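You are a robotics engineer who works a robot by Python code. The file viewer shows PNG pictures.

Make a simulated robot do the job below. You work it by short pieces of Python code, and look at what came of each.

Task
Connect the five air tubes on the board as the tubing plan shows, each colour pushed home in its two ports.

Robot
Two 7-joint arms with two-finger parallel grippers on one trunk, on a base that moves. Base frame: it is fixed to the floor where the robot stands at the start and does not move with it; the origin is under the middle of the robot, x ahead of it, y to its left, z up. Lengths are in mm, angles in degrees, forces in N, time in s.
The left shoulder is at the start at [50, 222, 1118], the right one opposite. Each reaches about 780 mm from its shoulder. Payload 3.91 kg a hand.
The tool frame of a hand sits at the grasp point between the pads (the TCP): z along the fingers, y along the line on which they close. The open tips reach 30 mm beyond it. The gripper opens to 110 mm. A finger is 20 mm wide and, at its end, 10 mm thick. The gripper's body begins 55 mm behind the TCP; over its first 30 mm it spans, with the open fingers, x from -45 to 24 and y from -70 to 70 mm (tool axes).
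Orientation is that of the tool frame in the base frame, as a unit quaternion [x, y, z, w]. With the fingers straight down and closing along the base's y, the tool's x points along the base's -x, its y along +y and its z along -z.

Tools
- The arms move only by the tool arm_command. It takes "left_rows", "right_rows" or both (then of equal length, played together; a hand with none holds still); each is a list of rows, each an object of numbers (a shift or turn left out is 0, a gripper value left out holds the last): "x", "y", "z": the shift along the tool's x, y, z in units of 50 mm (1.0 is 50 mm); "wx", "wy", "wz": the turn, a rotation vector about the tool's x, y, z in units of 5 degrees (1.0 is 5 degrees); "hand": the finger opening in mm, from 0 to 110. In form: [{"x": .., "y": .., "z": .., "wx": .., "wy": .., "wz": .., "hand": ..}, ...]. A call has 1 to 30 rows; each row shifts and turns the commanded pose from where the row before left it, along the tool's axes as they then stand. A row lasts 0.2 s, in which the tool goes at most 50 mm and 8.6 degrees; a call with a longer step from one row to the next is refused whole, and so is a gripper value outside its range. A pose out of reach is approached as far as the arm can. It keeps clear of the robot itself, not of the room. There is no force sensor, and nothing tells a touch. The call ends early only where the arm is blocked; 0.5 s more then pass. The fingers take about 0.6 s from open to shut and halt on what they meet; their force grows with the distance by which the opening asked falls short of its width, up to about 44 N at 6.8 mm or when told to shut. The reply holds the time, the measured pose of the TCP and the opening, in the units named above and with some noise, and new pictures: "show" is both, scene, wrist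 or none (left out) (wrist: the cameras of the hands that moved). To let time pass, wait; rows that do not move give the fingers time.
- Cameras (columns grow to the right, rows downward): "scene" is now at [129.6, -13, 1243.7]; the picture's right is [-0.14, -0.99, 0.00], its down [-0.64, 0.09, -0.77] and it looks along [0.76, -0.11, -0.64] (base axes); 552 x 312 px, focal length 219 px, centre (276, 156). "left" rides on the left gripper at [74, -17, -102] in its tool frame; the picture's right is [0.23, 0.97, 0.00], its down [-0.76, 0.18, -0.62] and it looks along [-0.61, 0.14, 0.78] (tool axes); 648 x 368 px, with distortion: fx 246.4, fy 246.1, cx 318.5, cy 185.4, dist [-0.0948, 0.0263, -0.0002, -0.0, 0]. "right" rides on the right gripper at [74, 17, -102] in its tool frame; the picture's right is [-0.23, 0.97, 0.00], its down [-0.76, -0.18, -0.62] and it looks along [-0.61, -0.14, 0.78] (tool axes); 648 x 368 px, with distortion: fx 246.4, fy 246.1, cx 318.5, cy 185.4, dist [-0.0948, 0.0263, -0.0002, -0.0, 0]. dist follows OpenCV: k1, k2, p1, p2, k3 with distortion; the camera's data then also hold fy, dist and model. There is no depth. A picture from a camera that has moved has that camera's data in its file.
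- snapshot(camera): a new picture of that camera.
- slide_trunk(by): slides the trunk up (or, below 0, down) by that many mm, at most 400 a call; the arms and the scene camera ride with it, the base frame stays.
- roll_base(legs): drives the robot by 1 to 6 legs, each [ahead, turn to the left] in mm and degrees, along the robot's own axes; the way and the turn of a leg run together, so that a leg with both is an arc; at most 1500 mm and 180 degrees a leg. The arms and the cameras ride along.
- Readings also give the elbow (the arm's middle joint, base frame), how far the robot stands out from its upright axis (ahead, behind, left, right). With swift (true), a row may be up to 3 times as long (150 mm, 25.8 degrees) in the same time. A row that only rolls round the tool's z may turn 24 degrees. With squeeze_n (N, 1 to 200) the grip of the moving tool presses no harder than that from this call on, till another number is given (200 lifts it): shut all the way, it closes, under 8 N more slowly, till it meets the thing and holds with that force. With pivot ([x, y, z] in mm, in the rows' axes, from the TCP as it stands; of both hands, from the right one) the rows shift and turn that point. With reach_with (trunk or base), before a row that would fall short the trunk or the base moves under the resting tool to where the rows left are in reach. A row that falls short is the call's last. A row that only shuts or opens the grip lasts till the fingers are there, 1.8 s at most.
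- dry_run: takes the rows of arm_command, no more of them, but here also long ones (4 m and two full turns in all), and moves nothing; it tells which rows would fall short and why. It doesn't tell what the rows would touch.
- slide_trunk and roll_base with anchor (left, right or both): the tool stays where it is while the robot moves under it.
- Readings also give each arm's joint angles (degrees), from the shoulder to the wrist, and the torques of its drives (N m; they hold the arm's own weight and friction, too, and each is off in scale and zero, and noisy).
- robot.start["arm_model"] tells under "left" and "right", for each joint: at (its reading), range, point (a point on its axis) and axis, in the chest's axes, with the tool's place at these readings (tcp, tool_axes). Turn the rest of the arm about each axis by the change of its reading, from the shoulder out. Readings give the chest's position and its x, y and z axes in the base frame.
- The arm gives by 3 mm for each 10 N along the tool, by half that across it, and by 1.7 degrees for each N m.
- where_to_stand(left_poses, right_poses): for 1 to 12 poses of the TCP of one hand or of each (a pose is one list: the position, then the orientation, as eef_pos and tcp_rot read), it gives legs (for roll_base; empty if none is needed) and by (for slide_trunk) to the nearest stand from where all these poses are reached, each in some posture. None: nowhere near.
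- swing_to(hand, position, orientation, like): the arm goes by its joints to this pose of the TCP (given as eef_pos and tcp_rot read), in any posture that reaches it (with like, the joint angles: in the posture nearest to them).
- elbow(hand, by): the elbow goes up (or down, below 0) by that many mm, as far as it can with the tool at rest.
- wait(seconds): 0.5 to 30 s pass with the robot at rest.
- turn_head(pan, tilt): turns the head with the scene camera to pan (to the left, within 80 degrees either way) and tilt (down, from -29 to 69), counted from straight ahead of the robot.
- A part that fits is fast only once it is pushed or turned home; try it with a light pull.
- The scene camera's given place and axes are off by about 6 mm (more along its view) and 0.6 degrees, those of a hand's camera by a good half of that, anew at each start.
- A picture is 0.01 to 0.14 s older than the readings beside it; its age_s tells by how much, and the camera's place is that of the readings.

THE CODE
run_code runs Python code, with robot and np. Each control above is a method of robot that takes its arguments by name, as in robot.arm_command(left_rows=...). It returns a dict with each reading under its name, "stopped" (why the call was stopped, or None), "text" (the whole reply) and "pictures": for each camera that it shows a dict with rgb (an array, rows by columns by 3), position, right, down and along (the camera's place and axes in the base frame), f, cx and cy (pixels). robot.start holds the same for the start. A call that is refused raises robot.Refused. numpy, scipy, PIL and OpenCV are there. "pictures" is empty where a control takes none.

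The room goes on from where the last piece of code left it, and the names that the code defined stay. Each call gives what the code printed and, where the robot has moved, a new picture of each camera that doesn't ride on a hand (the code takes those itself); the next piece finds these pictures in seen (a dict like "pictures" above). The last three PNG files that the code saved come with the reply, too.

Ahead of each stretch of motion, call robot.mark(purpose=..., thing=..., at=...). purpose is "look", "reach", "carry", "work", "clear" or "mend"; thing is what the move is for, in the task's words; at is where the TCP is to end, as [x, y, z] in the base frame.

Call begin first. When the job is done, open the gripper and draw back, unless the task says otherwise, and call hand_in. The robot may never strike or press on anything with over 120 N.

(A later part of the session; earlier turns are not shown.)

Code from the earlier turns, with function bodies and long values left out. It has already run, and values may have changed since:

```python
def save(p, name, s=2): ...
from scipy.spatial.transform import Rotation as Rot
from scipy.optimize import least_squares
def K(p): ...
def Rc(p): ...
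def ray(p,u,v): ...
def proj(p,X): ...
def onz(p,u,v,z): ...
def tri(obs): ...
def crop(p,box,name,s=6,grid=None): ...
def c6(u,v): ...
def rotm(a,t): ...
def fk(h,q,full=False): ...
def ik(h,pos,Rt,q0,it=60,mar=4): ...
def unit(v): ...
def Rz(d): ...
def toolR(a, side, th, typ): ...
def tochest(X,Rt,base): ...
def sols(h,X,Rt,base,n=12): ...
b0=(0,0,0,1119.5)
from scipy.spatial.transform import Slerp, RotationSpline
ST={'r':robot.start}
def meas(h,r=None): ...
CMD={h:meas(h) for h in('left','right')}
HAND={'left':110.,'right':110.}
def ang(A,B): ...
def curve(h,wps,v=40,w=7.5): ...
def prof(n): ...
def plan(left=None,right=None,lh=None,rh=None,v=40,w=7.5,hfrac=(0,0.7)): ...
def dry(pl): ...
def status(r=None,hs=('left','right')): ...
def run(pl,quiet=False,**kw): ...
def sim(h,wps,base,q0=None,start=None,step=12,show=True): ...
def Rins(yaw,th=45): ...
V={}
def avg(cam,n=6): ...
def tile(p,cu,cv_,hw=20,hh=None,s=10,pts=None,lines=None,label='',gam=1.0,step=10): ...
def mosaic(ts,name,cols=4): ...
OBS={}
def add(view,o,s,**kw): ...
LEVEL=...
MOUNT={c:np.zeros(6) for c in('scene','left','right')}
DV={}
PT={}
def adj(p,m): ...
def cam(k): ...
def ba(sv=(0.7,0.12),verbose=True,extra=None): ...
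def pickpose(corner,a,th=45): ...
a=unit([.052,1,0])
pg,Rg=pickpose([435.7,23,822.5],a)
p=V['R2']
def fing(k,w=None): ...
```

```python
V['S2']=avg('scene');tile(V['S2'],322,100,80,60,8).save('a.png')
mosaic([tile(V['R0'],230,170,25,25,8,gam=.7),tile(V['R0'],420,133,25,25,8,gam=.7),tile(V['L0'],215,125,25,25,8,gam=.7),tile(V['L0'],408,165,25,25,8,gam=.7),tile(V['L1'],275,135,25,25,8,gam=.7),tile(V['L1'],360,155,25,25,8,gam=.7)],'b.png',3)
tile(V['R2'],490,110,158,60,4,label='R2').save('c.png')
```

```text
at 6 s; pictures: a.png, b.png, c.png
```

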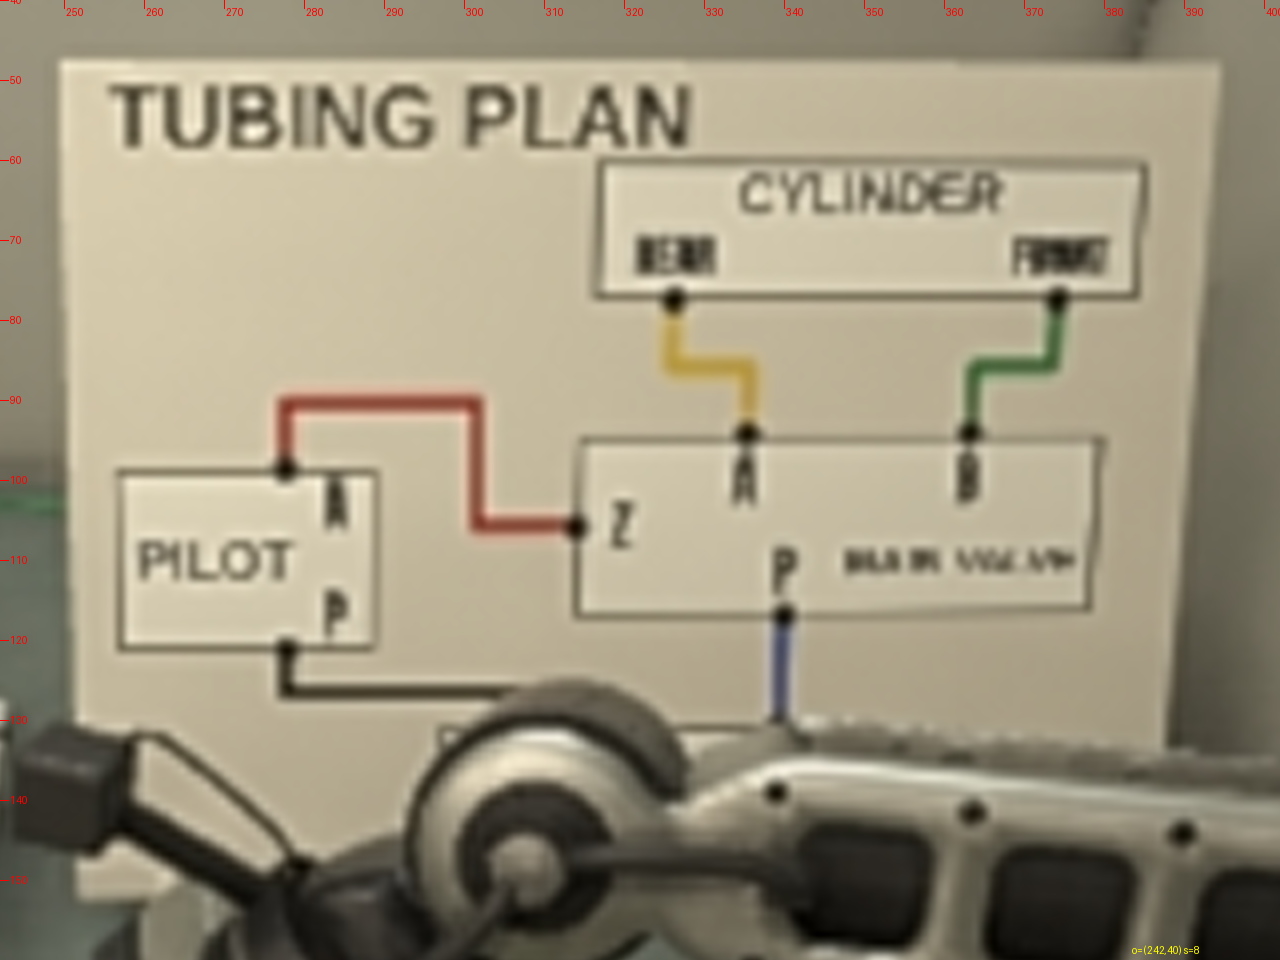

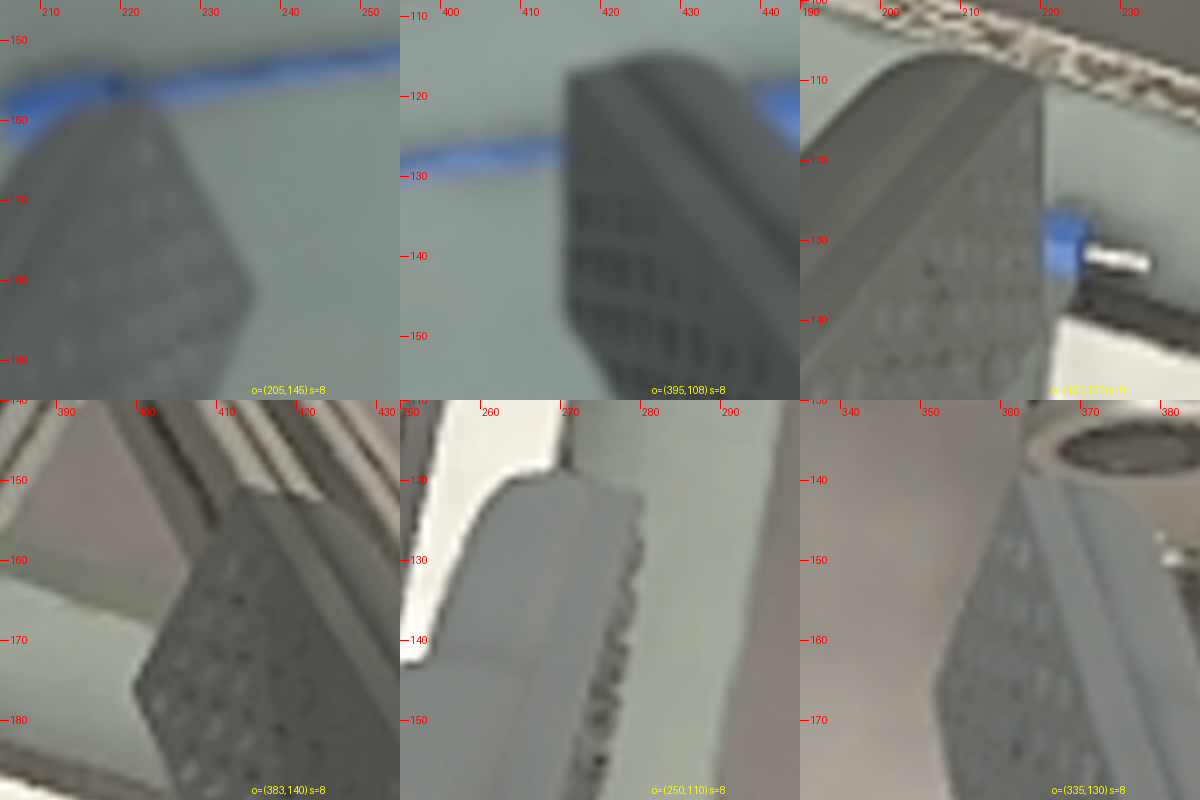

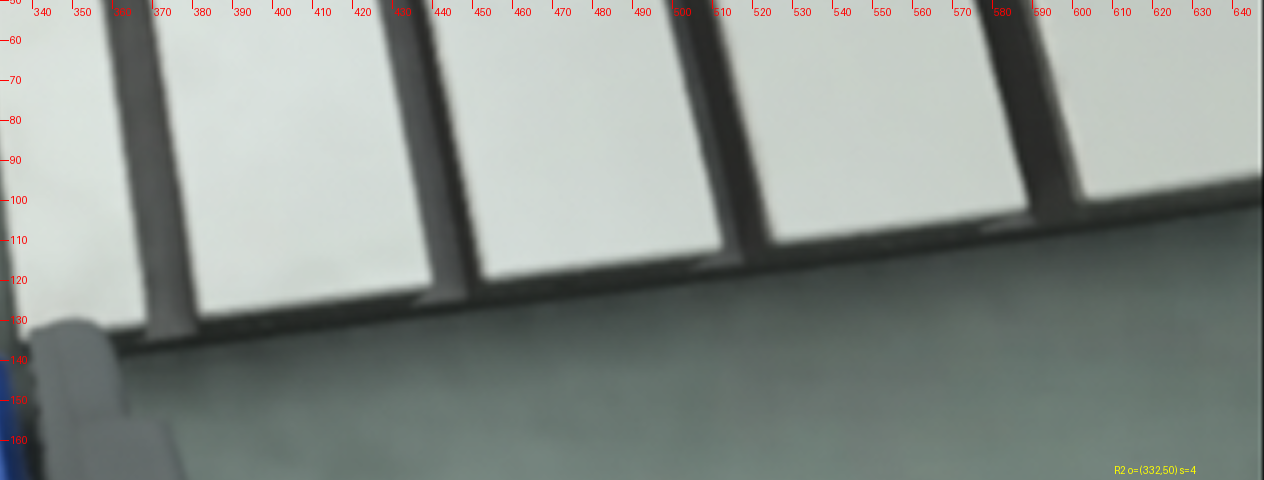

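```python
add('R2',(332,50),4,sl2=(458,282),sl3=(749,245),sl4=(1058,205))
add('R2',(265,110),10,FR=(716,253),btip=(555,130),bfr=(592,298),bbk=(655,660))
FO={'right':[(110,1,-1,223.8,156.8),(110,-1,-1,237.3,181.8),(110,1,1,415.5,117),(110,-1,1,415.3,147.5),(25.9,1,1,339.5,132.5),(25.9,1,-1,291.3,142.5),(25.9,-1,-1,300.3,169.5),(45.1,1,1,356.3,128.8),(45.1,1,-1,275.3,146),(45.1,-1,-1,285,171.5)],
 'left':[(110,1,-1,220.3,109.8),(110,1,1,412.8,150.6),(110,-1,1,399.4,176),(45.1,1,-1,280.3,121.6),(45.1,1,1,362,139.4),(45.1,-1,1,351.6,166)]}
NOM={}
for h,s in(('left',-1),('right',1)):
    q={k:V['L0'][k] for k in('f','fy','cx','cy','dist')};q['position']=np.array([74,17.*s,-102])
    q['right'],q['down'],q['along']=np.array([-.2270*s,.9739,0]),np.array([-.7615,-.1775*s,-.6233]),np.array([-.6071,-.1415*s,.7819]);NOM[h]=q
def fres(h,m,g,hw=10,tz=30):
    f=np.array(FO[h]);X=np.c_[hw*f[:,1],f[:,2]*(f[:,0]/2+g),np.full(len(f),tz)]
    return (proj(adj(NOM[h],m),X)-f[:,3:]).ravel()
for h in FO:
    s=least_squares(lambda x:np.r_[fres(h,x[:6],x[6],x[7])/.4,x[:6]/[2.5,2.5,3.5,.35,.35,.35]],np.r_[np.zeros(6),1.5,10]);print(h,s.x.round(2),(s.fun*.4).round(1))
```

```text
right [-0.51 -2.83  6.74  0.15  0.27 -0.04  0.98  9.57] [ 0.4  0.1  0.1 -0.3  0.1  0.2  0.1 -0.2 -0.3 -0.1 -0.2 -0.1 -0.2 -0.2
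  0.1  0.1 -0.1 -0.2  0.2  0.7 -0.1 -0.5  0.8  0.2  0.3 -0. ]
left [-0.18  0.34  7.1  -0.08  0.08 -0.01  1.13  9.65] [ 0.2 -0.1  0.   0.1  0.  -0.2 -0.3  0.1 -0.1 -0.2  0.1  0.2 -0.   0.1
  0.8 -0.1  0.1 -0. ]
at 6 s; pictures: none, as the robot has not moved
```

```python
ba()
print('----')
def extra(M,D,X): return np.r_[fres('left',M['left'],1.05,9.7)/.4,fres('right',M['right'],1.05,9.7)/.4]
ba(extra=extra)
```

```text
scene [  1.95   3.14 -19.44  -0.15   0.41  -0.68] +- [2.11 2.58 3.42 0.25 0.24 0.23]
left [-0.38  0.98  3.57 -0.04  0.55 -0.03] +- [1.52 1.57 2.64 0.19 0.2  0.21]
right [-2.37 -2.03  2.89  0.01  0.32 -0.14] +- [1.32 1.25 2.4  0.23 0.2  0.18]
L0 [ 0.16  0.46 -0.04 -0.13  0.02  0.07] rms 0.25 []
L1 [-0.19 -0.37  0.17  0.13  0.03 -0.08] rms 0.19 []
R0 [-0.04 -0.06 -0.24  0.    0.04  0.05] rms 0.32 [('btip', [1.1, -0.3])]
R1 [-0.05 -0.2  -0.52  0.03  0.06 -0.09] rms 0.12 []
R2 [-0.09  0.11  1.03 -0.03 -0.06  0.01] rms 0.15 []
S1 [ 0.04  0.06 -0.09 -0.01  0.02 -0.03] rms 0.22 []
A [542.5 208.5 882.9] [1.2 1.  1.8]
B [538.  168.7 882.8] [1.2 1.  1.8]
BR [769.9   3.6 837.8] [3.5 2.  1.9]
FL [500.5 516.2 837.8] [2.5 3.2 1.9]
FR [446.8  39.8 837.8] [1.  0.8 1.9]
FRONT [706.  127.  883.4] [3.3 1.7 2.3]
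P [547.1 248.6 882.9] [1.2 1.1 1.8]
REAR [720.  261.7 883.4] [2.1 1.5 2.3]
S1 [573.3 457.2 881.3] [2.4 2.4 2.3]
S2 [566.8 415.5 881.3] [1.4 1.7 2.3]
Z [551.6 288.4 882.8] [1.3 1.2 1.9]
bbk [435.9  16.  827.9] [1.  0.9 1.8]
bfr [437.2  42.3 828. ] [1.  0.8 1.8]
btip [437.4  55.  828. ] [1.  0.8 1.8]
lA [523.9 210.6 869.5] [1.2 1.  1.8]
lB [519.5 170.7 869.5] [1.2 1.  1.8]
lP [529.  251.1 869.5] [1.2 1.1 1.8]
lZ [533.3 291.  869.5] [1.3 1.2 1.8]
pA [732.1 361.3 882.7] [2.3 1.7 2.4]
pP [736.7 401.3 882.7] [2.4 1.9 2.4]
sl2 [517.6  31.8 837.8] [1.1 0.9 1.9]
sl3 [563.3  26.6 837.8] [1.3 1.  1.9]
sl4 [608.8  21.2 837.8] [1.5 1.  1.9]
sl5 [654.5  16.1 837.8] [1.8 1.2 1.9]
sl6 [700.   10.8 837.8] [2.  1.3 1.9]
----
scene [  1.12   4.21 -15.38  -0.21   0.4   -0.58] +- [1.89 2.41 2.15 0.24 0.21 0.18]
left [-1.42  0.38  7.52 -0.02  0.53  0.1 ] +- [0.46 0.42 0.33 0.16 0.16 0.11]
right [-0.8  -3.21  6.4  -0.    0.37 -0.05] +- [0.39 0.48 0.29 0.19 0.14 0.09]
L0 [ 0.44  0.54  0.12 -0.16  0.09  0.06] rms 0.25 []
L1 [-0.46 -0.46  0.01  0.17 -0.01 -0.09] rms 0.19 []
R0 [-0.11 -0.1  -0.16  0.01  0.01  0.02] rms 0.31 []
R1 [-0.18 -0.12 -0.41  0.02  0.04 -0.09] rms 0.12 []
R2 [-0.26  0.3   0.79 -0.04 -0.07  0.01] rms 0.15 []
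S1 [ 0.02  0.08 -0.09 -0.01  0.02 -0.03] rms 0.22 []
A [542.8 208.1 881.2] [1.  0.7 1.1]
B [538.3 168.6 881.1] [1.  0.7 1.1]
BR [769.7   4.  835.3] [3.3 1.6 1.2]
FL [502.8 516.4 835.3] [1.9 2.6 1.2]
FR [448.1  40.5 835.3] [0.6 0.6 1.2]
FRONT [704.8 126.7 881.8] [3.  1.4 1.6]
P [547.5 248.  881.2] [1.  0.8 1.1]
REAR [719.4 260.7 881.8] [1.8 1.  1.6]
S1 [573.7 455.5 880.1] [2.2 1.9 1.6]
S2 [567.1 413.9 880.1] [1.1 1.1 1.6]
Z [552.  287.6 881.1] [1.  0.8 1.1]
bbk [437.2  16.9 825.4] [0.6 0.6 1. ]
bfr [438.5  43.  825.4] [0.6 0.6 1. ]
btip [438.7  55.6 825.4] [0.6 0.6 1. ]
lA [524.4 210.2 867.8] [1.  0.7 1.1]
lB [519.9 170.6 867.9] [1.  0.7 1.1]
lP [529.5 250.6 867.8] [0.9 0.8 1.1]
lZ [533.9 290.3 867.9] [1.  0.8 1.1]
pA [731.4 359.8 881.3] [1.8 1.1 1.6]
pP [735.9 399.6 881.3] [1.9 1.2 1.6]
sl2 [518.5  32.5 835.3] [0.7 0.6 1.2]
sl3 [563.9  27.2 835.3] [1.  0.6 1.2]
sl4 [609.2  21.8 835.3] [1.2 0.6 1.2]
sl5 [654.8  16.6 835.3] [1.5 0.7 1.2]
sl6 [700.   11.3 835.3] [1.8 0.8 1.2]
at 6 s; pictures: none, as the robot has not moved
```

```python
def toolpose(k):
    c=cam(k);h=V[k]['cam'];n=adj(NOM[h],MOUNT[h]);Rt=Rc(c)@Rc(n).T;return c['position']-Rt@n['position'],Rt
def delta(k):
    p,Rt=toolpose(k);pc,Rcm=V[k]['cmd'];return p-pc,np.degrees(Rot.from_matrix(Rt@Rcm.T).as_rotvec())
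for k in['L1','R1','R2']: print(k,[x.round(2) for x in delta(k)])
a=unit(PT['btip']-PT['bbk']);a[2]=0;print(a)
pg,Rg=pickpose([437.6,24,820.6],a);pg=pg-delta('R2')[0];print(pg)
robot.mark(purpose='reach',thing='blue tube',at=pg.tolist())
run(plan(right=[(pg,Rg)],v=14))
V['R3']=avg('right');print(delta('R3'))
def fing(k,w=None):
    p,Rt=toolpose(k);w=(w or V[k]['w'])/2+1.05;ls=[]
    for s in(1,-1):
        X=np.array([[9.7,s*w,-20],[9.7,s*w,30],[-9.7,s*w,30],[-9.7,s*w,-20]]);ls.append(proj(cam(k),X@Rt.T+p))
    return ls
tile(V['R3'],325,160,60,50,10,pts=proj(cam('R3'),[PT[n] for n in['btip','bfr','bbk','FR']]),lines=fing('R3'),gam=.8).save('b.png')
```

```text
L1 [array([-1.04,  1.74,  0.32]), array([ 0.03,  0.07, -0.08])]
R1 [array([0.53, 0.92, 0.32]), array([ 0.27,  0.11, -0.17])]
R2 [array([-0.15,  0.42, -1.28]), array([ 0.16,  0.21, -0.08])]
[0.0399158 0.999203  0.       ]
[437.18786661   9.44420396 850.16426167]
right [437.7   9.3 849.4] err [ 0.5 -0.1 -0.8] rot [ 0.16  0.25 -0.24] w 25.9 q [68, 34, -87, 97, -84, 43, -36] elb [289, -374, 1027]
t 6.9 chest [0.7, -0.2, 1122.4] base [1.7, -0.5, 0.0] stopped None
(array([ 1.54441069, -0.27952171, -0.64587211]), array([ 0.04565972,  0.18521792, -0.36398664]))
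at 7 s; pictures: scene, b.png
```

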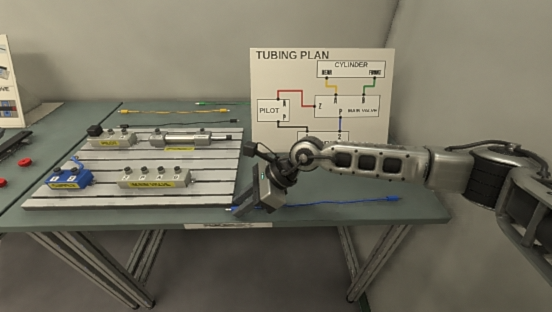

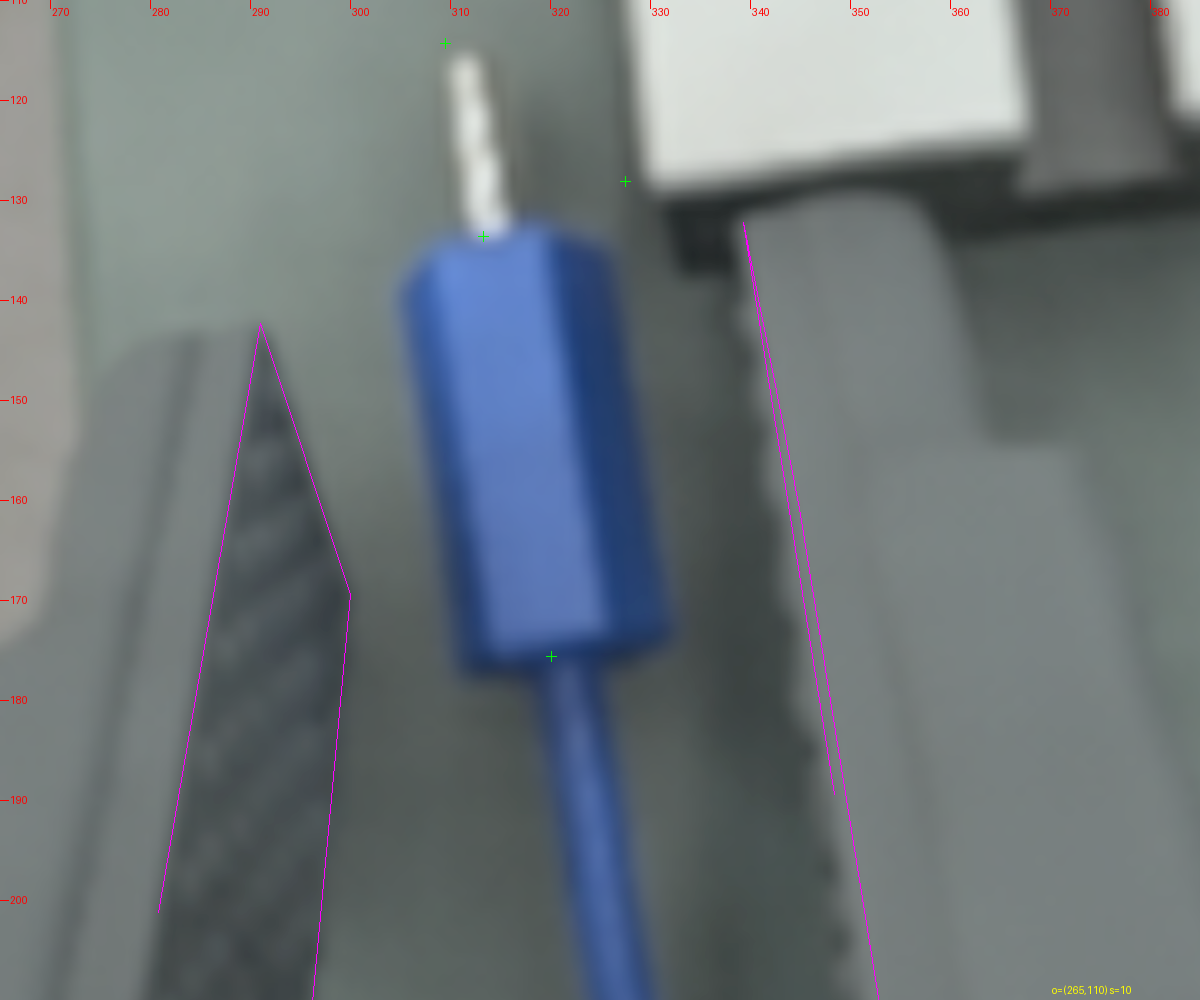

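```python
add('R3',(265,110),10,FR=(646,192),btip=(463,53),bfr=(492,240),bbk=(567,660))
def usepose(k,src):
    p=V[k]
    if 'given' not in p: p['given']={x:p[x] for x in('position','right','down','along')}
    if src=='given' or p['cam']=='scene': p.update(p['given']);return
    t,Rt=(p['tcp'],p['Rt']) if src=='tcp' or 'cmd' not in p else p['cmd']
    n=NOM[p['cam']];p['position']=t+Rt@n['position'];p['right'],p['down'],p['along']=(Rt@Rc(n)).T
for src in['given','cmd','tcp']:
    for k in V: usepose(k,src)
    ba(extra=extra,verbose=False);print(src,{k:DV[k].round(2).tolist() for k in DV if k[0]!='S'})
    p,Rt=toolpose('R3');print('  plug z',PT['bfr'].round(1),'in tool',[(Rt.T@(PT[n]-p)).round(1) for n in('btip','bfr','bbk')],'corner z',(p+Rt@[-9.7,0,30]).round(1))
```

```text
given {'L0': [0.43, 0.52, 0.16, -0.15, 0.1, 0.06], 'L1': [-0.49, -0.41, 0.01, 0.16, -0.02, -0.1], 'R0': [-0.18, -0.12, -0.14, 0.01, -0.0, 0.01], 'R1': [-0.01, -0.07, -0.41, 0.01, 0.06, -0.08], 'R2': [0.01, 0.39, 0.96, -0.05, -0.06, 0.02], 'R3': [-0.51, -0.17, -0.17, 0.01, -0.03, -0.01]}
  plug z [438.6  43.  825.1] in tool [array([15. , -1.3, 50.1]), array([ 6.2, -1.1, 41.2]), array([-12.4,  -1.1,  22.7])] corner z [438.8  23.8 821.7]
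cmd {'L0': [0.03, 0.28, -0.02, -0.06, 0.01, 0.05], 'L1': [0.24, -0.07, 0.17, 0.04, 0.08, -0.01], 'R0': [0.07, 0.1, -0.03, -0.02, 0.01, 0.02], 'R1': [-0.16, -0.38, -0.38, 0.06, 0.03, -0.01], 'R2': [-0.18, 0.22, 0.79, -0.04, -0.06, -0.0], 'R3': [0.46, 0.17, -0.2, -0.01, 0.04, 0.01]}
  plug z [438.2  42.1 826.9] in tool [array([15.6, -1. , 48.6]), array([ 6.8, -0.9, 39.9]), array([-11.6,  -0.9,  21.5])] corner z [438.3  23.5 822.2]
tcp {'L0': [0.04, 0.3, 0.02, -0.09, 0.03, 0.1], 'L1': [-0.4, -0.19, 0.28, 0.09, 0.02, -0.12], 'R0': [-0.09, -0.07, -0.12, -0.0, -0.0, 0.02], 'R1': [-0.34, -0.19, -0.79, 0.03, 0.04, -0.11], 'R2': [-0.21, -0.01, 1.14, -0.01, -0.07, 0.04], 'R3': [0.17, 0.1, -0.23, -0.01, 0.02, -0.0]}
  plug z [438.3  42.2 826.2] in tool [array([15.5, -1.1, 48.7]), array([ 6.8, -0.9, 40. ]), array([-11.6,  -0.9,  21.5])] corner z [438.4  23.5 821.5]
at 7 s; pictures: none, as the robot has not moved
```

```python
def grip(h,w,**kw):
    r=robot.arm_command(**{h+'_rows':[{'hand':float(w)}]},**kw);ST['r']=r;HAND[h]=w;status(r,[h]);return r
run(plan(right=[(CMD['right'][0]+[0,0,-0.6],None)],rh=18),quiet=True)
grip('right',0)
V['R4']=avg('right');usepose('R4','tcp')
tile(V['R4'],325,160,60,50,10,pts=proj(cam('R4'),[PT[n] for n in['btip','bfr','bbk','FR']]),lines=fing('R4'),gam=.8).save('b.png')
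```

```text
right [437.7   9.4 849.5] err [ 0.5 -0.  -0.1] rot [ 0.26  0.15 -0.19] w 11.5 q [68, 34, -87, 97, -84, 43, -36] elb [289, -374, 1027]
t 8.0 chest [0.6, -0.2, 1122.4] base [1.7, -0.5, 0.0] stopped None
at 8 s; pictures: scene, b.png
```

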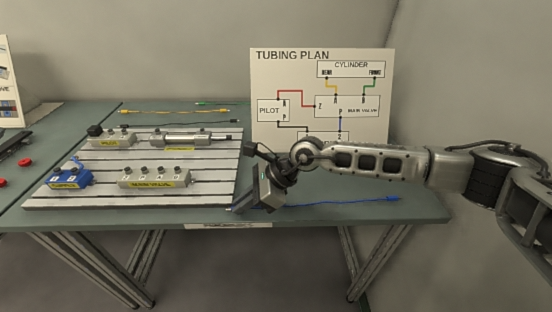

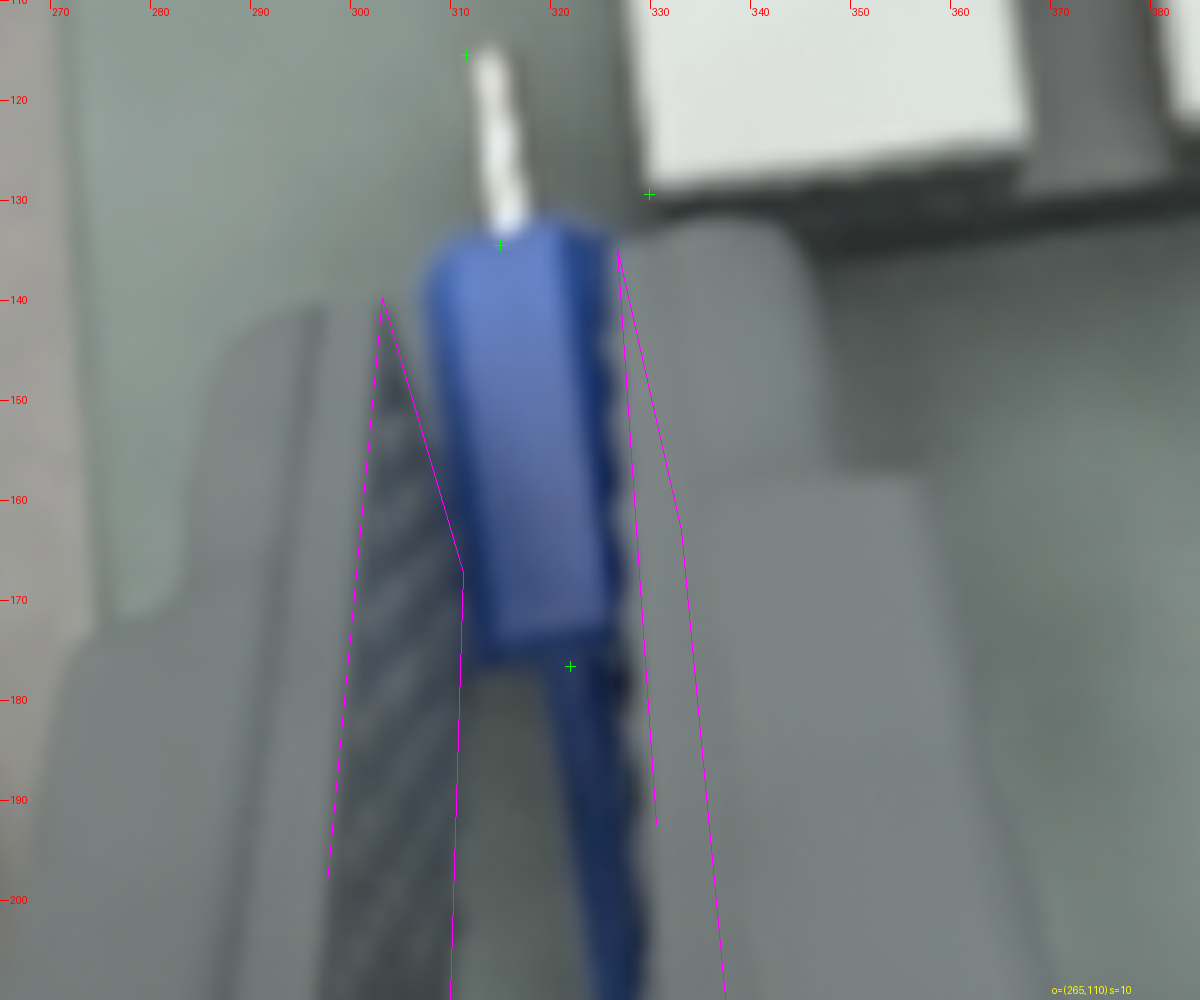

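```python
def mid(A,B,f): return Slerp([0,1],Rot.from_matrix([A,B]))(f).as_matrix()
TIP={'right':np.array([15.5,0,48.7])}
def inspose(h,X,Rt,up): return np.array(X,float)+[0,0,up]-Rt@TIP[h]
Ri=Rins(42);p0,R0_=CMD['right'];ph=inspose('right',PT['P'],Ri,32)
wps=[(p0+[0,0,35],R0_),([470,100,965],mid(R0_,Ri,.55)),(ph+[-8,-12,14],Ri),(ph,Ri)]
sim('right',wps+[(ph-[0,0,46],Ri)],b0)
pl=plan(right=wps,v=35,w=7.5);dry(pl)
```

```text
right [437.   9. 885.] [72, 35, -86, 100, -83, 46, -32] worst 0.0 elb [ 293. -377. 1043.]
right [470. 100. 965.] [92, 12, -91, 90, -98, 60, -80] worst 0.0 elb [ 345. -263. 1130.]
right [521. 219. 974.] [96, -11, -101, 67, -113, 47, -130] worst 0.0 elb [ 337. -144. 1148.]
right [529. 231. 960.] [94, -15, -102, 61, -112, 45, -132] worst 0.0 elb [ 333. -128. 1136.]
right [529. 231. 914.] [89, -16, -105, 59, -117, 42, -130] worst 0.0 elb [ 331. -123. 1111.]
23 rows: every row is in reach
at 8 s; pictures: scene
```

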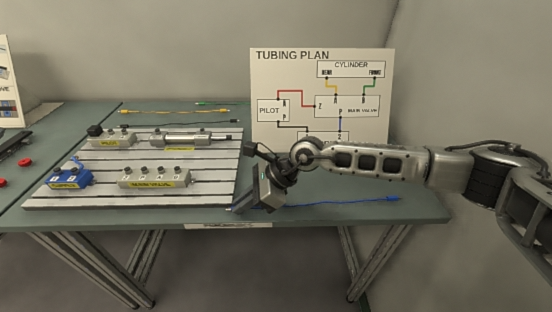

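```python
robot.mark(purpose='carry',thing='blue tube',at=ph.tolist())
run(pl)
def shot(k,c):
    V[k]=avg(c);usepose(k,'tcp');return V[k]
shot('R5','right');shot('L5','left');shot('S5','scene')
save(V['R5'],'a.png',2);save(V['L5'],'b.png',2);save(V['S5'],'c.png',3)
```

```text
right [529.1 230.7 959.2] err [-0.2  0.1 -0.7] rot [ 0.3  -0.1  -0.04] w 11.5 q [94, -14, -102, 61, -112, 45, -132] elb [336, -127, 1140]
t 13.0 chest [0.7, -0.2, 1122.6] base [1.7, -0.5, 0.0] stopped None
at 13 s; pictures: scene, a.png, b.png, c.png
```

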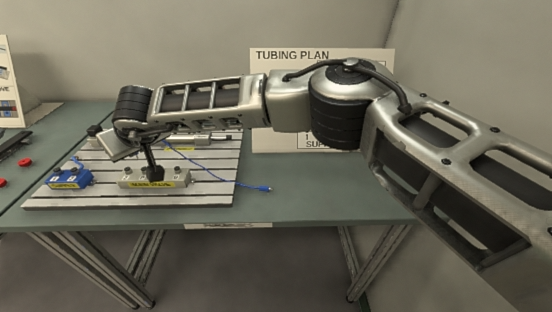

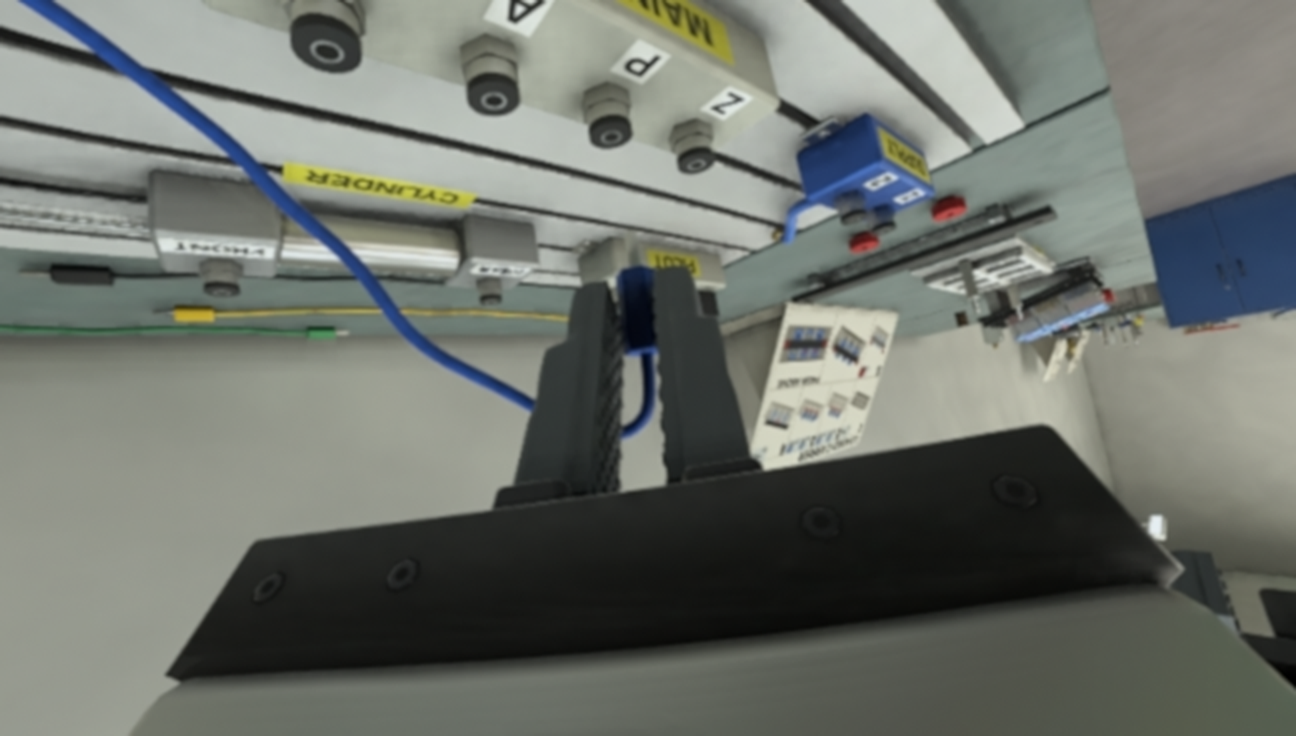

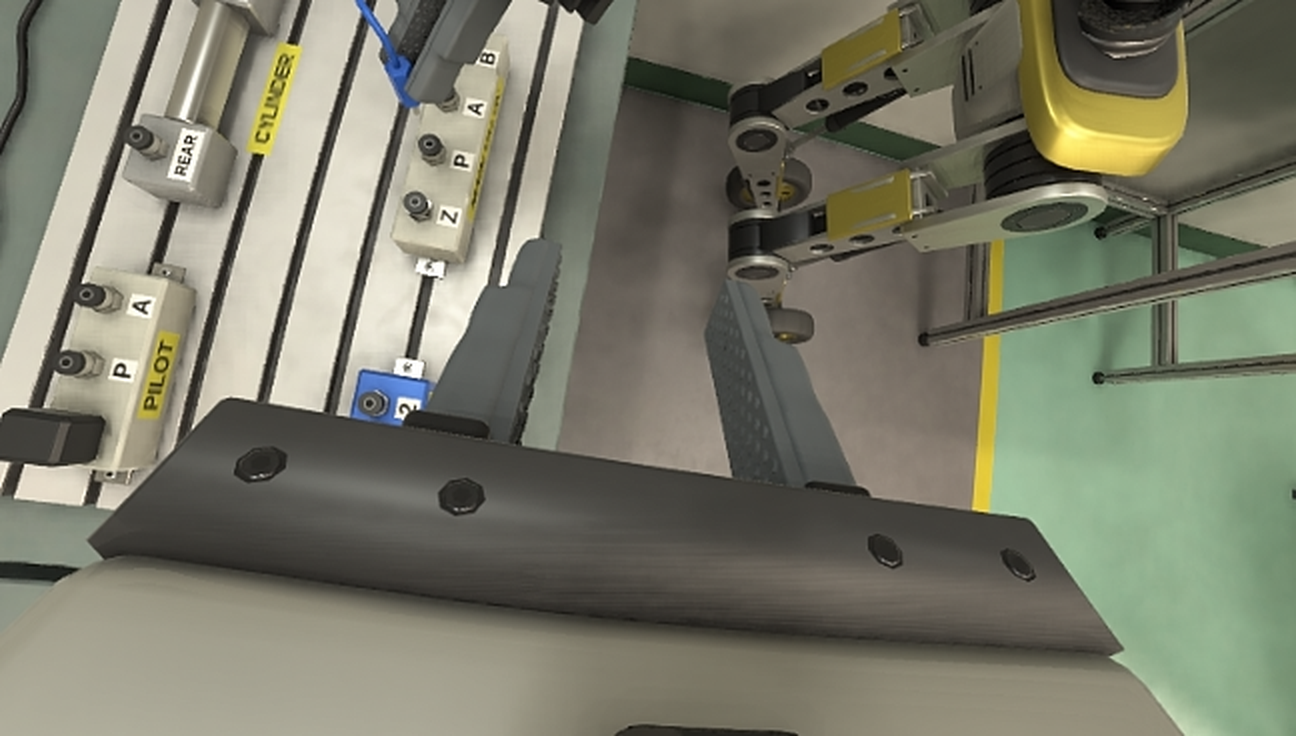

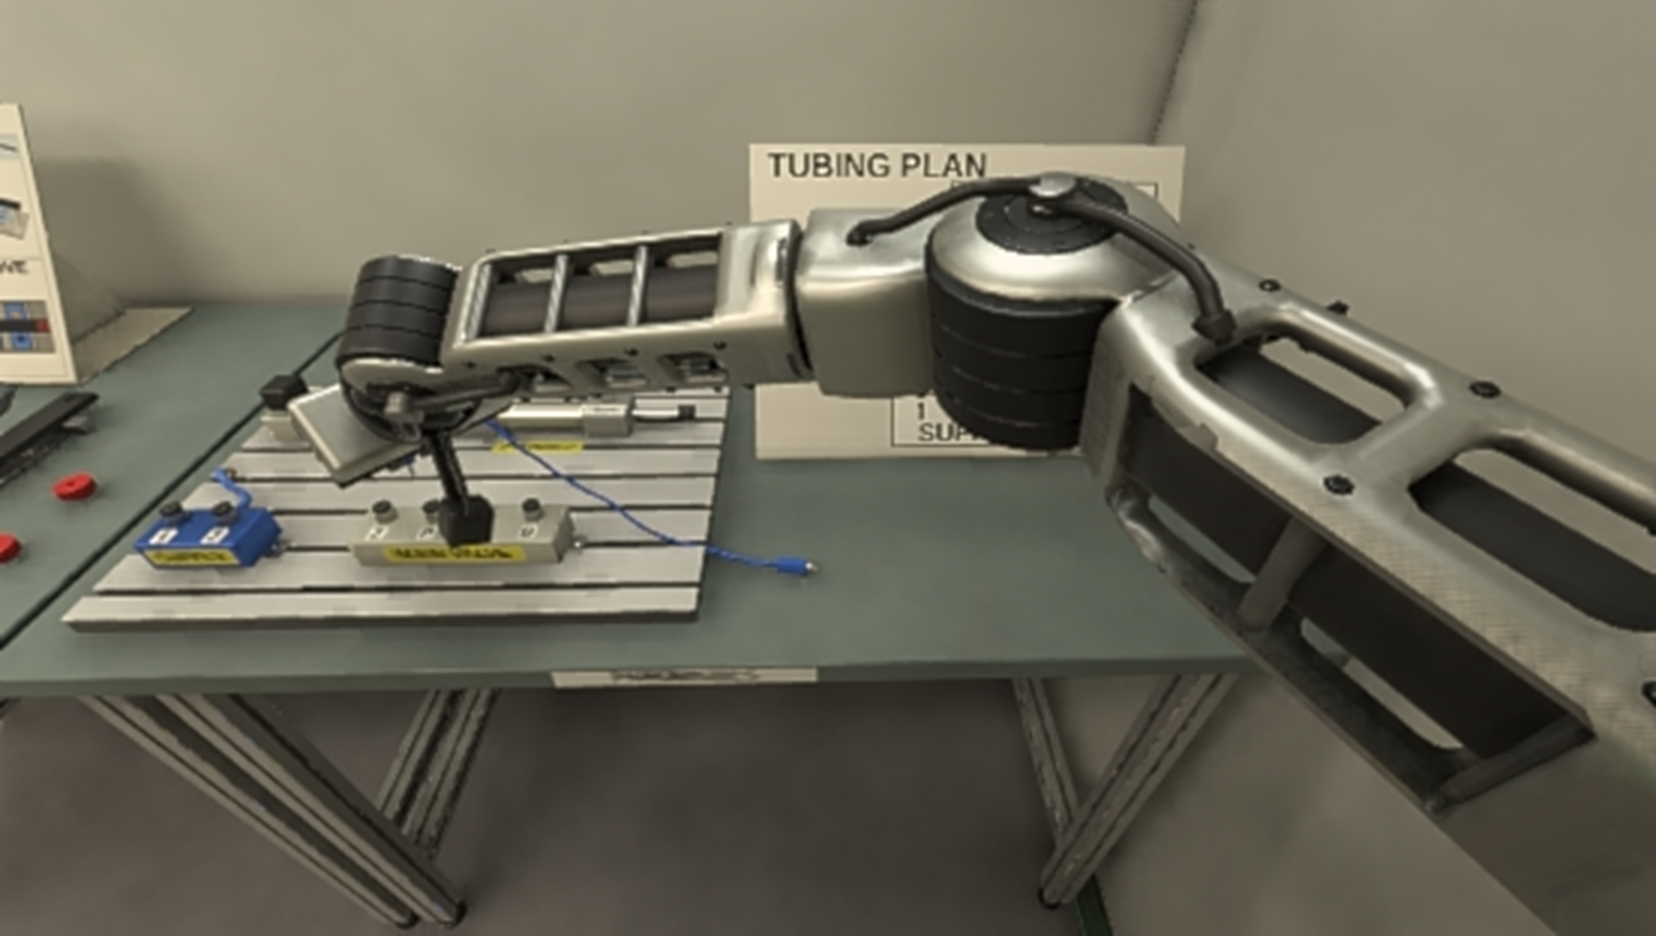

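```python
AX={'right':unit([1,0,1]),'left':unit([1,0,1])}
def plugpts(k,h):
    p,Rt=toolpose(k);return np.array([p+Rt@(TIP[h]-AX[h]*d) for d in(0,12.5,38.5)])
X=plugpts('R5','right')
mosaic([tile(V['R5'],315,150,35,45,10,pts=proj(cam('R5'),X),gam=.6),tile(V['L5'],205,48,35,45,10,pts=proj(cam('L5'),X),gam=.8)],'a.png')
tile(V['R5'],260,50,120,50,6,gam=.8,pts=proj(cam('R5'),[PT[n] for n in['B','A','P','Z','lA','lP','lZ']])).save('b.png')
mosaic([tile(V['R5'],*proj(cam('R5'),PT[n])[0],20,20,10,gam=.7,label=n) for n in['FRONT','REAR','S2']],'c.png')
```

```text
at 13 s; pictures: a.png, b.png, c.png
```

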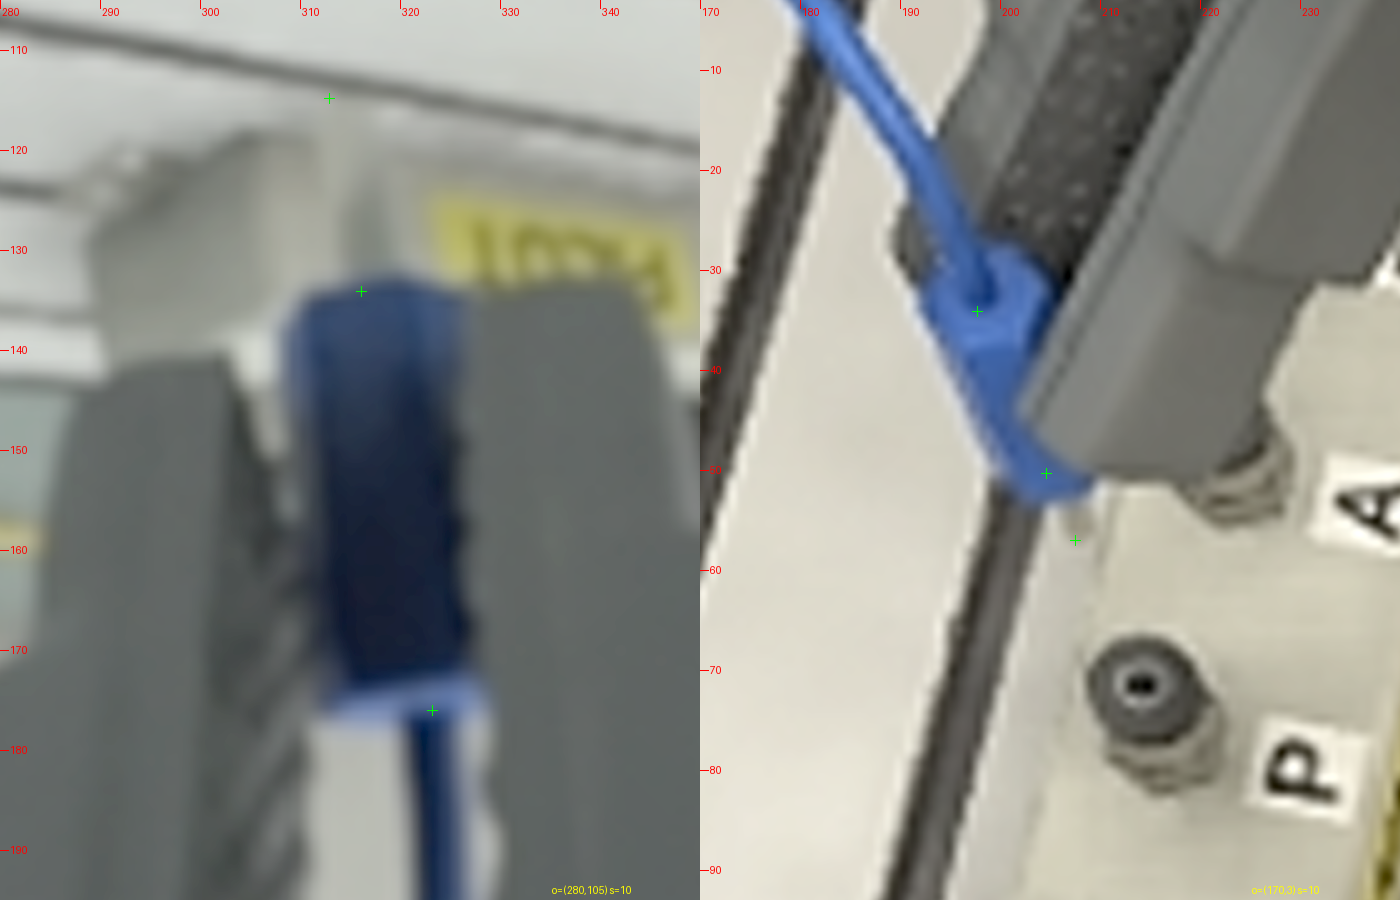

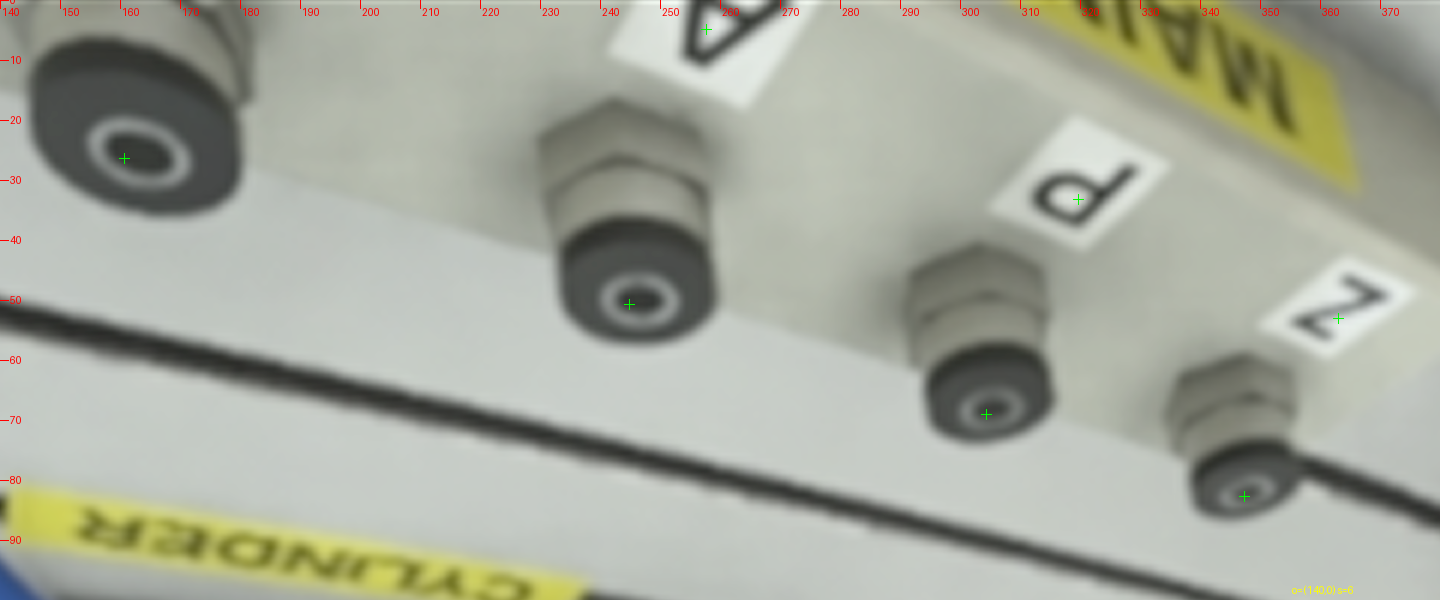

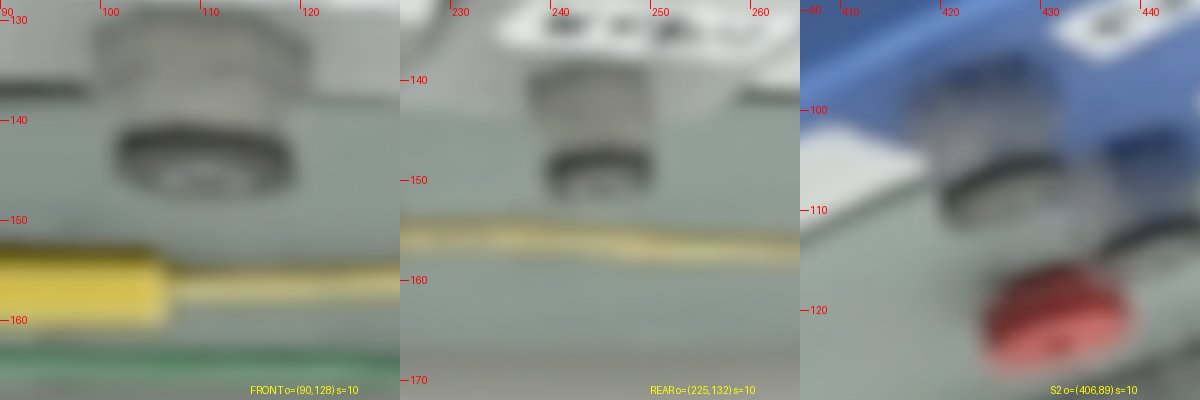

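```python
add('R5',(140,0),6,B=(139,153),A=(640,301),P=(992,409),Z=(1245,492),lP=(1079,183),lZ=(1338,307))
add('R5',(90,128),10,FRONT=(206,172));add('R5',(225,132),10,REAR=(200,183));add('R5',(406,89),10,S2=(208,197))
add('R5',(280,105),10,qbk=(420,705),qtip=(345,108));add('L1',(170,3),10,qbk=(285,296),qtip=(382,535))
ba(extra=extra)
p,Rt=toolpose('R5');print([(Rt.T@(PT[n]-p)).round(1) for n in('qtip','qbk')],PT['qtip']-PT['P'],PT['qbk']-PT['P'],plugpts('R5','right')-PT['P'])
```

```text
scene [  1.98   3.16 -14.68  -0.33   0.39  -0.53] +- [1.82 2.25 1.99 0.23 0.21 0.18]
left [-1.47  0.24  7.56 -0.07  0.55  0.08] +- [0.42 0.37 0.32 0.14 0.15 0.11]
right [-0.66 -3.16  6.35  0.01  0.32 -0.06] +- [0.32 0.39 0.28 0.15 0.11 0.08]
L0 [ 0.16  0.11 -0.02 -0.04  0.05  0.11] rms 0.29 []
L1 [-0.49 -0.1   0.4   0.05  0.01 -0.19] rms 0.18 []
R0 [ 0.02 -0.18 -0.2   0.    0.01  0.  ] rms 0.32 []
R1 [-0.24 -0.23 -0.76  0.03  0.05 -0.11] rms 0.12 []
R2 [-0.15 -0.01  1.29 -0.01 -0.07  0.04] rms 0.25 []
R3 [ 0.21  0.14 -0.19 -0.01  0.02  0.  ] rms 0.2 []
R5 [-0.19  0.4  -0.11 -0.03 -0.02 -0.  ] rms 0.16 []
S1 [ 0.04  0.06 -0.08 -0.02  0.02 -0.03] rms 0.23 []
A [542.7 207.3 881.9] [0.7 0.5 0.7]
B [538.  167.8 881.8] [0.7 0.5 0.7]
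BR [768.2   3.2 835.5] [3.1 1.5 1. ]
FL [503.3 515.8 835.5] [1.8 2.3 1. ]
FR [448.1  39.6 835.5] [0.4 0.5 1. ]
FRONT [703.4 125.4 881.5] [1.8 0.7 1. ]
P [547.2 247.  881.9] [0.7 0.6 0.7]
REAR [719.6 259.1 881.5] [1.2 0.7 1. ]
S1 [573.  453.5 881.1] [1.9 1.7 0.9]
S2 [566.5 412.4 881.1] [0.8 0.8 0.9]
Z [551.8 286.3 881.8] [0.7 0.6 0.7]
bbk [437.2  16.2 825.7] [0.4 0.4 0.9]
bfr [438.3  42.3 825.8] [0.4 0.4 0.9]
btip [438.7  54.7 825.7] [0.4 0.5 0.9]
lA [524.3 209.2 868. ] [0.7 0.6 0.7]
lB [519.8 169.6 868.1] [0.7 0.6 0.7]
lP [528.9 249.1 868. ] [0.7 0.6 0.7]
lZ [533.6 288.9 868.1] [0.7 0.6 0.7]
pA [731.  358.4 881.6] [1.4 0.9 1.1]
pP [735.6 398.1 881.6] [1.4 1.  1.1]
qbk [546.7 245.4 952.5] [0.7 0.6 0.6]
qtip [546.4 247.2 915.1] [0.7 0.6 0.7]
sl2 [518.4  31.7 835.5] [0.6 0.5 1. ]
sl3 [563.6  26.5 835.5] [0.8 0.5 1. ]
sl4 [608.6  21.1 835.5] [1.  0.5 1. ]
sl5 [654.   15.9 835.5] [1.3 0.6 1. ]
sl6 [699.   10.6 835.5] [1.6 0.7 1. ]
[array([14.8,  0.9, 48.4]), array([-11.1,  -0.6,  21.4])] [-0.82971177  0.20871067 33.22238395] [-0.53087895 -1.58261324 70.60229778] [[-0.42816265 -0.60641328 32.49698217]
 [-0.45713247 -0.67441275 44.99676364]
 [-0.5173897  -0.81585163 70.9963091 ]]
at 13 s; pictures: none, as the robot has not moved
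```

```python
TIP['right']=np.array([15.0,0.6,48.5]);AX['right']=unit(TIP['right']-np.array([-11.3,-0.7,21.4]))
def upright(h,Rt):
    a=Rt@AX[h];c=np.cross(a,[0,0,-1.]);return Rot.from_rotvec(c/max(np.linalg.norm(c),1e-9)*np.arcsin(np.linalg.norm(c))).as_matrix()@Rt
def aim(h,k,X,up,Rt=None):
    # command so that the tip comes 'up' over X, allowing for the offset between command and seen pose in view k
    p,Rm=toolpose(k);pc,Rcm=V[k]['cmd'];Rt=upright(h,Rm) if Rt is None else Rt
    Rcmd=Rt@Rm.T@Rcm
    return np.array(X,float)+[0,0,up]-Rt@TIP[h]-(p-pc),Rcmd
tg=aim('right','R5',PT['P'],3);print(tg[0])
robot.mark(purpose='carry',thing='blue tube',at=tg[0].tolist())
run(plan(right=[tg],v=15))
shot('R6','right');shot('L6','left')
for x in('position','right','down','along'): V['L6'][x]=V['L1'][x]
DV['L6']=DV['L1']
X=plugpts('R6','right')
mosaic([tile(V['R6'],312,125,30,35,12,pts=proj(cam('R6'),np.r_[X,[PT['P']]]),gam=.7),tile(V['L6'],212,60,30,35,12,pts=proj(cam('L6'),np.r_[X,[PT['P']]]),gam=.8)],'a.png')
tile(V['R6'],260,90,130,50,5,gam=.8,pts=proj(cam('R6'),[PT[n] for n in['B','A','P','Z','lA','lP','lZ']])).save('b.png')
```

```text
[529.58058789 232.51613393 930.38001054]
right [530.6 233.  930.2] err [ 1.   0.5 -0.2] rot [ 0.03  0.09 -0.11] w 11.5 q [91, -17, -105, 57, -114, 44, -133] elb [333, -116, 1119]
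t 14.3 chest [0.7, -0.2, 1122.6] base [1.7, -0.5, 0.0] stopped None
at 14 s; pictures: scene, a.png, b.png
```

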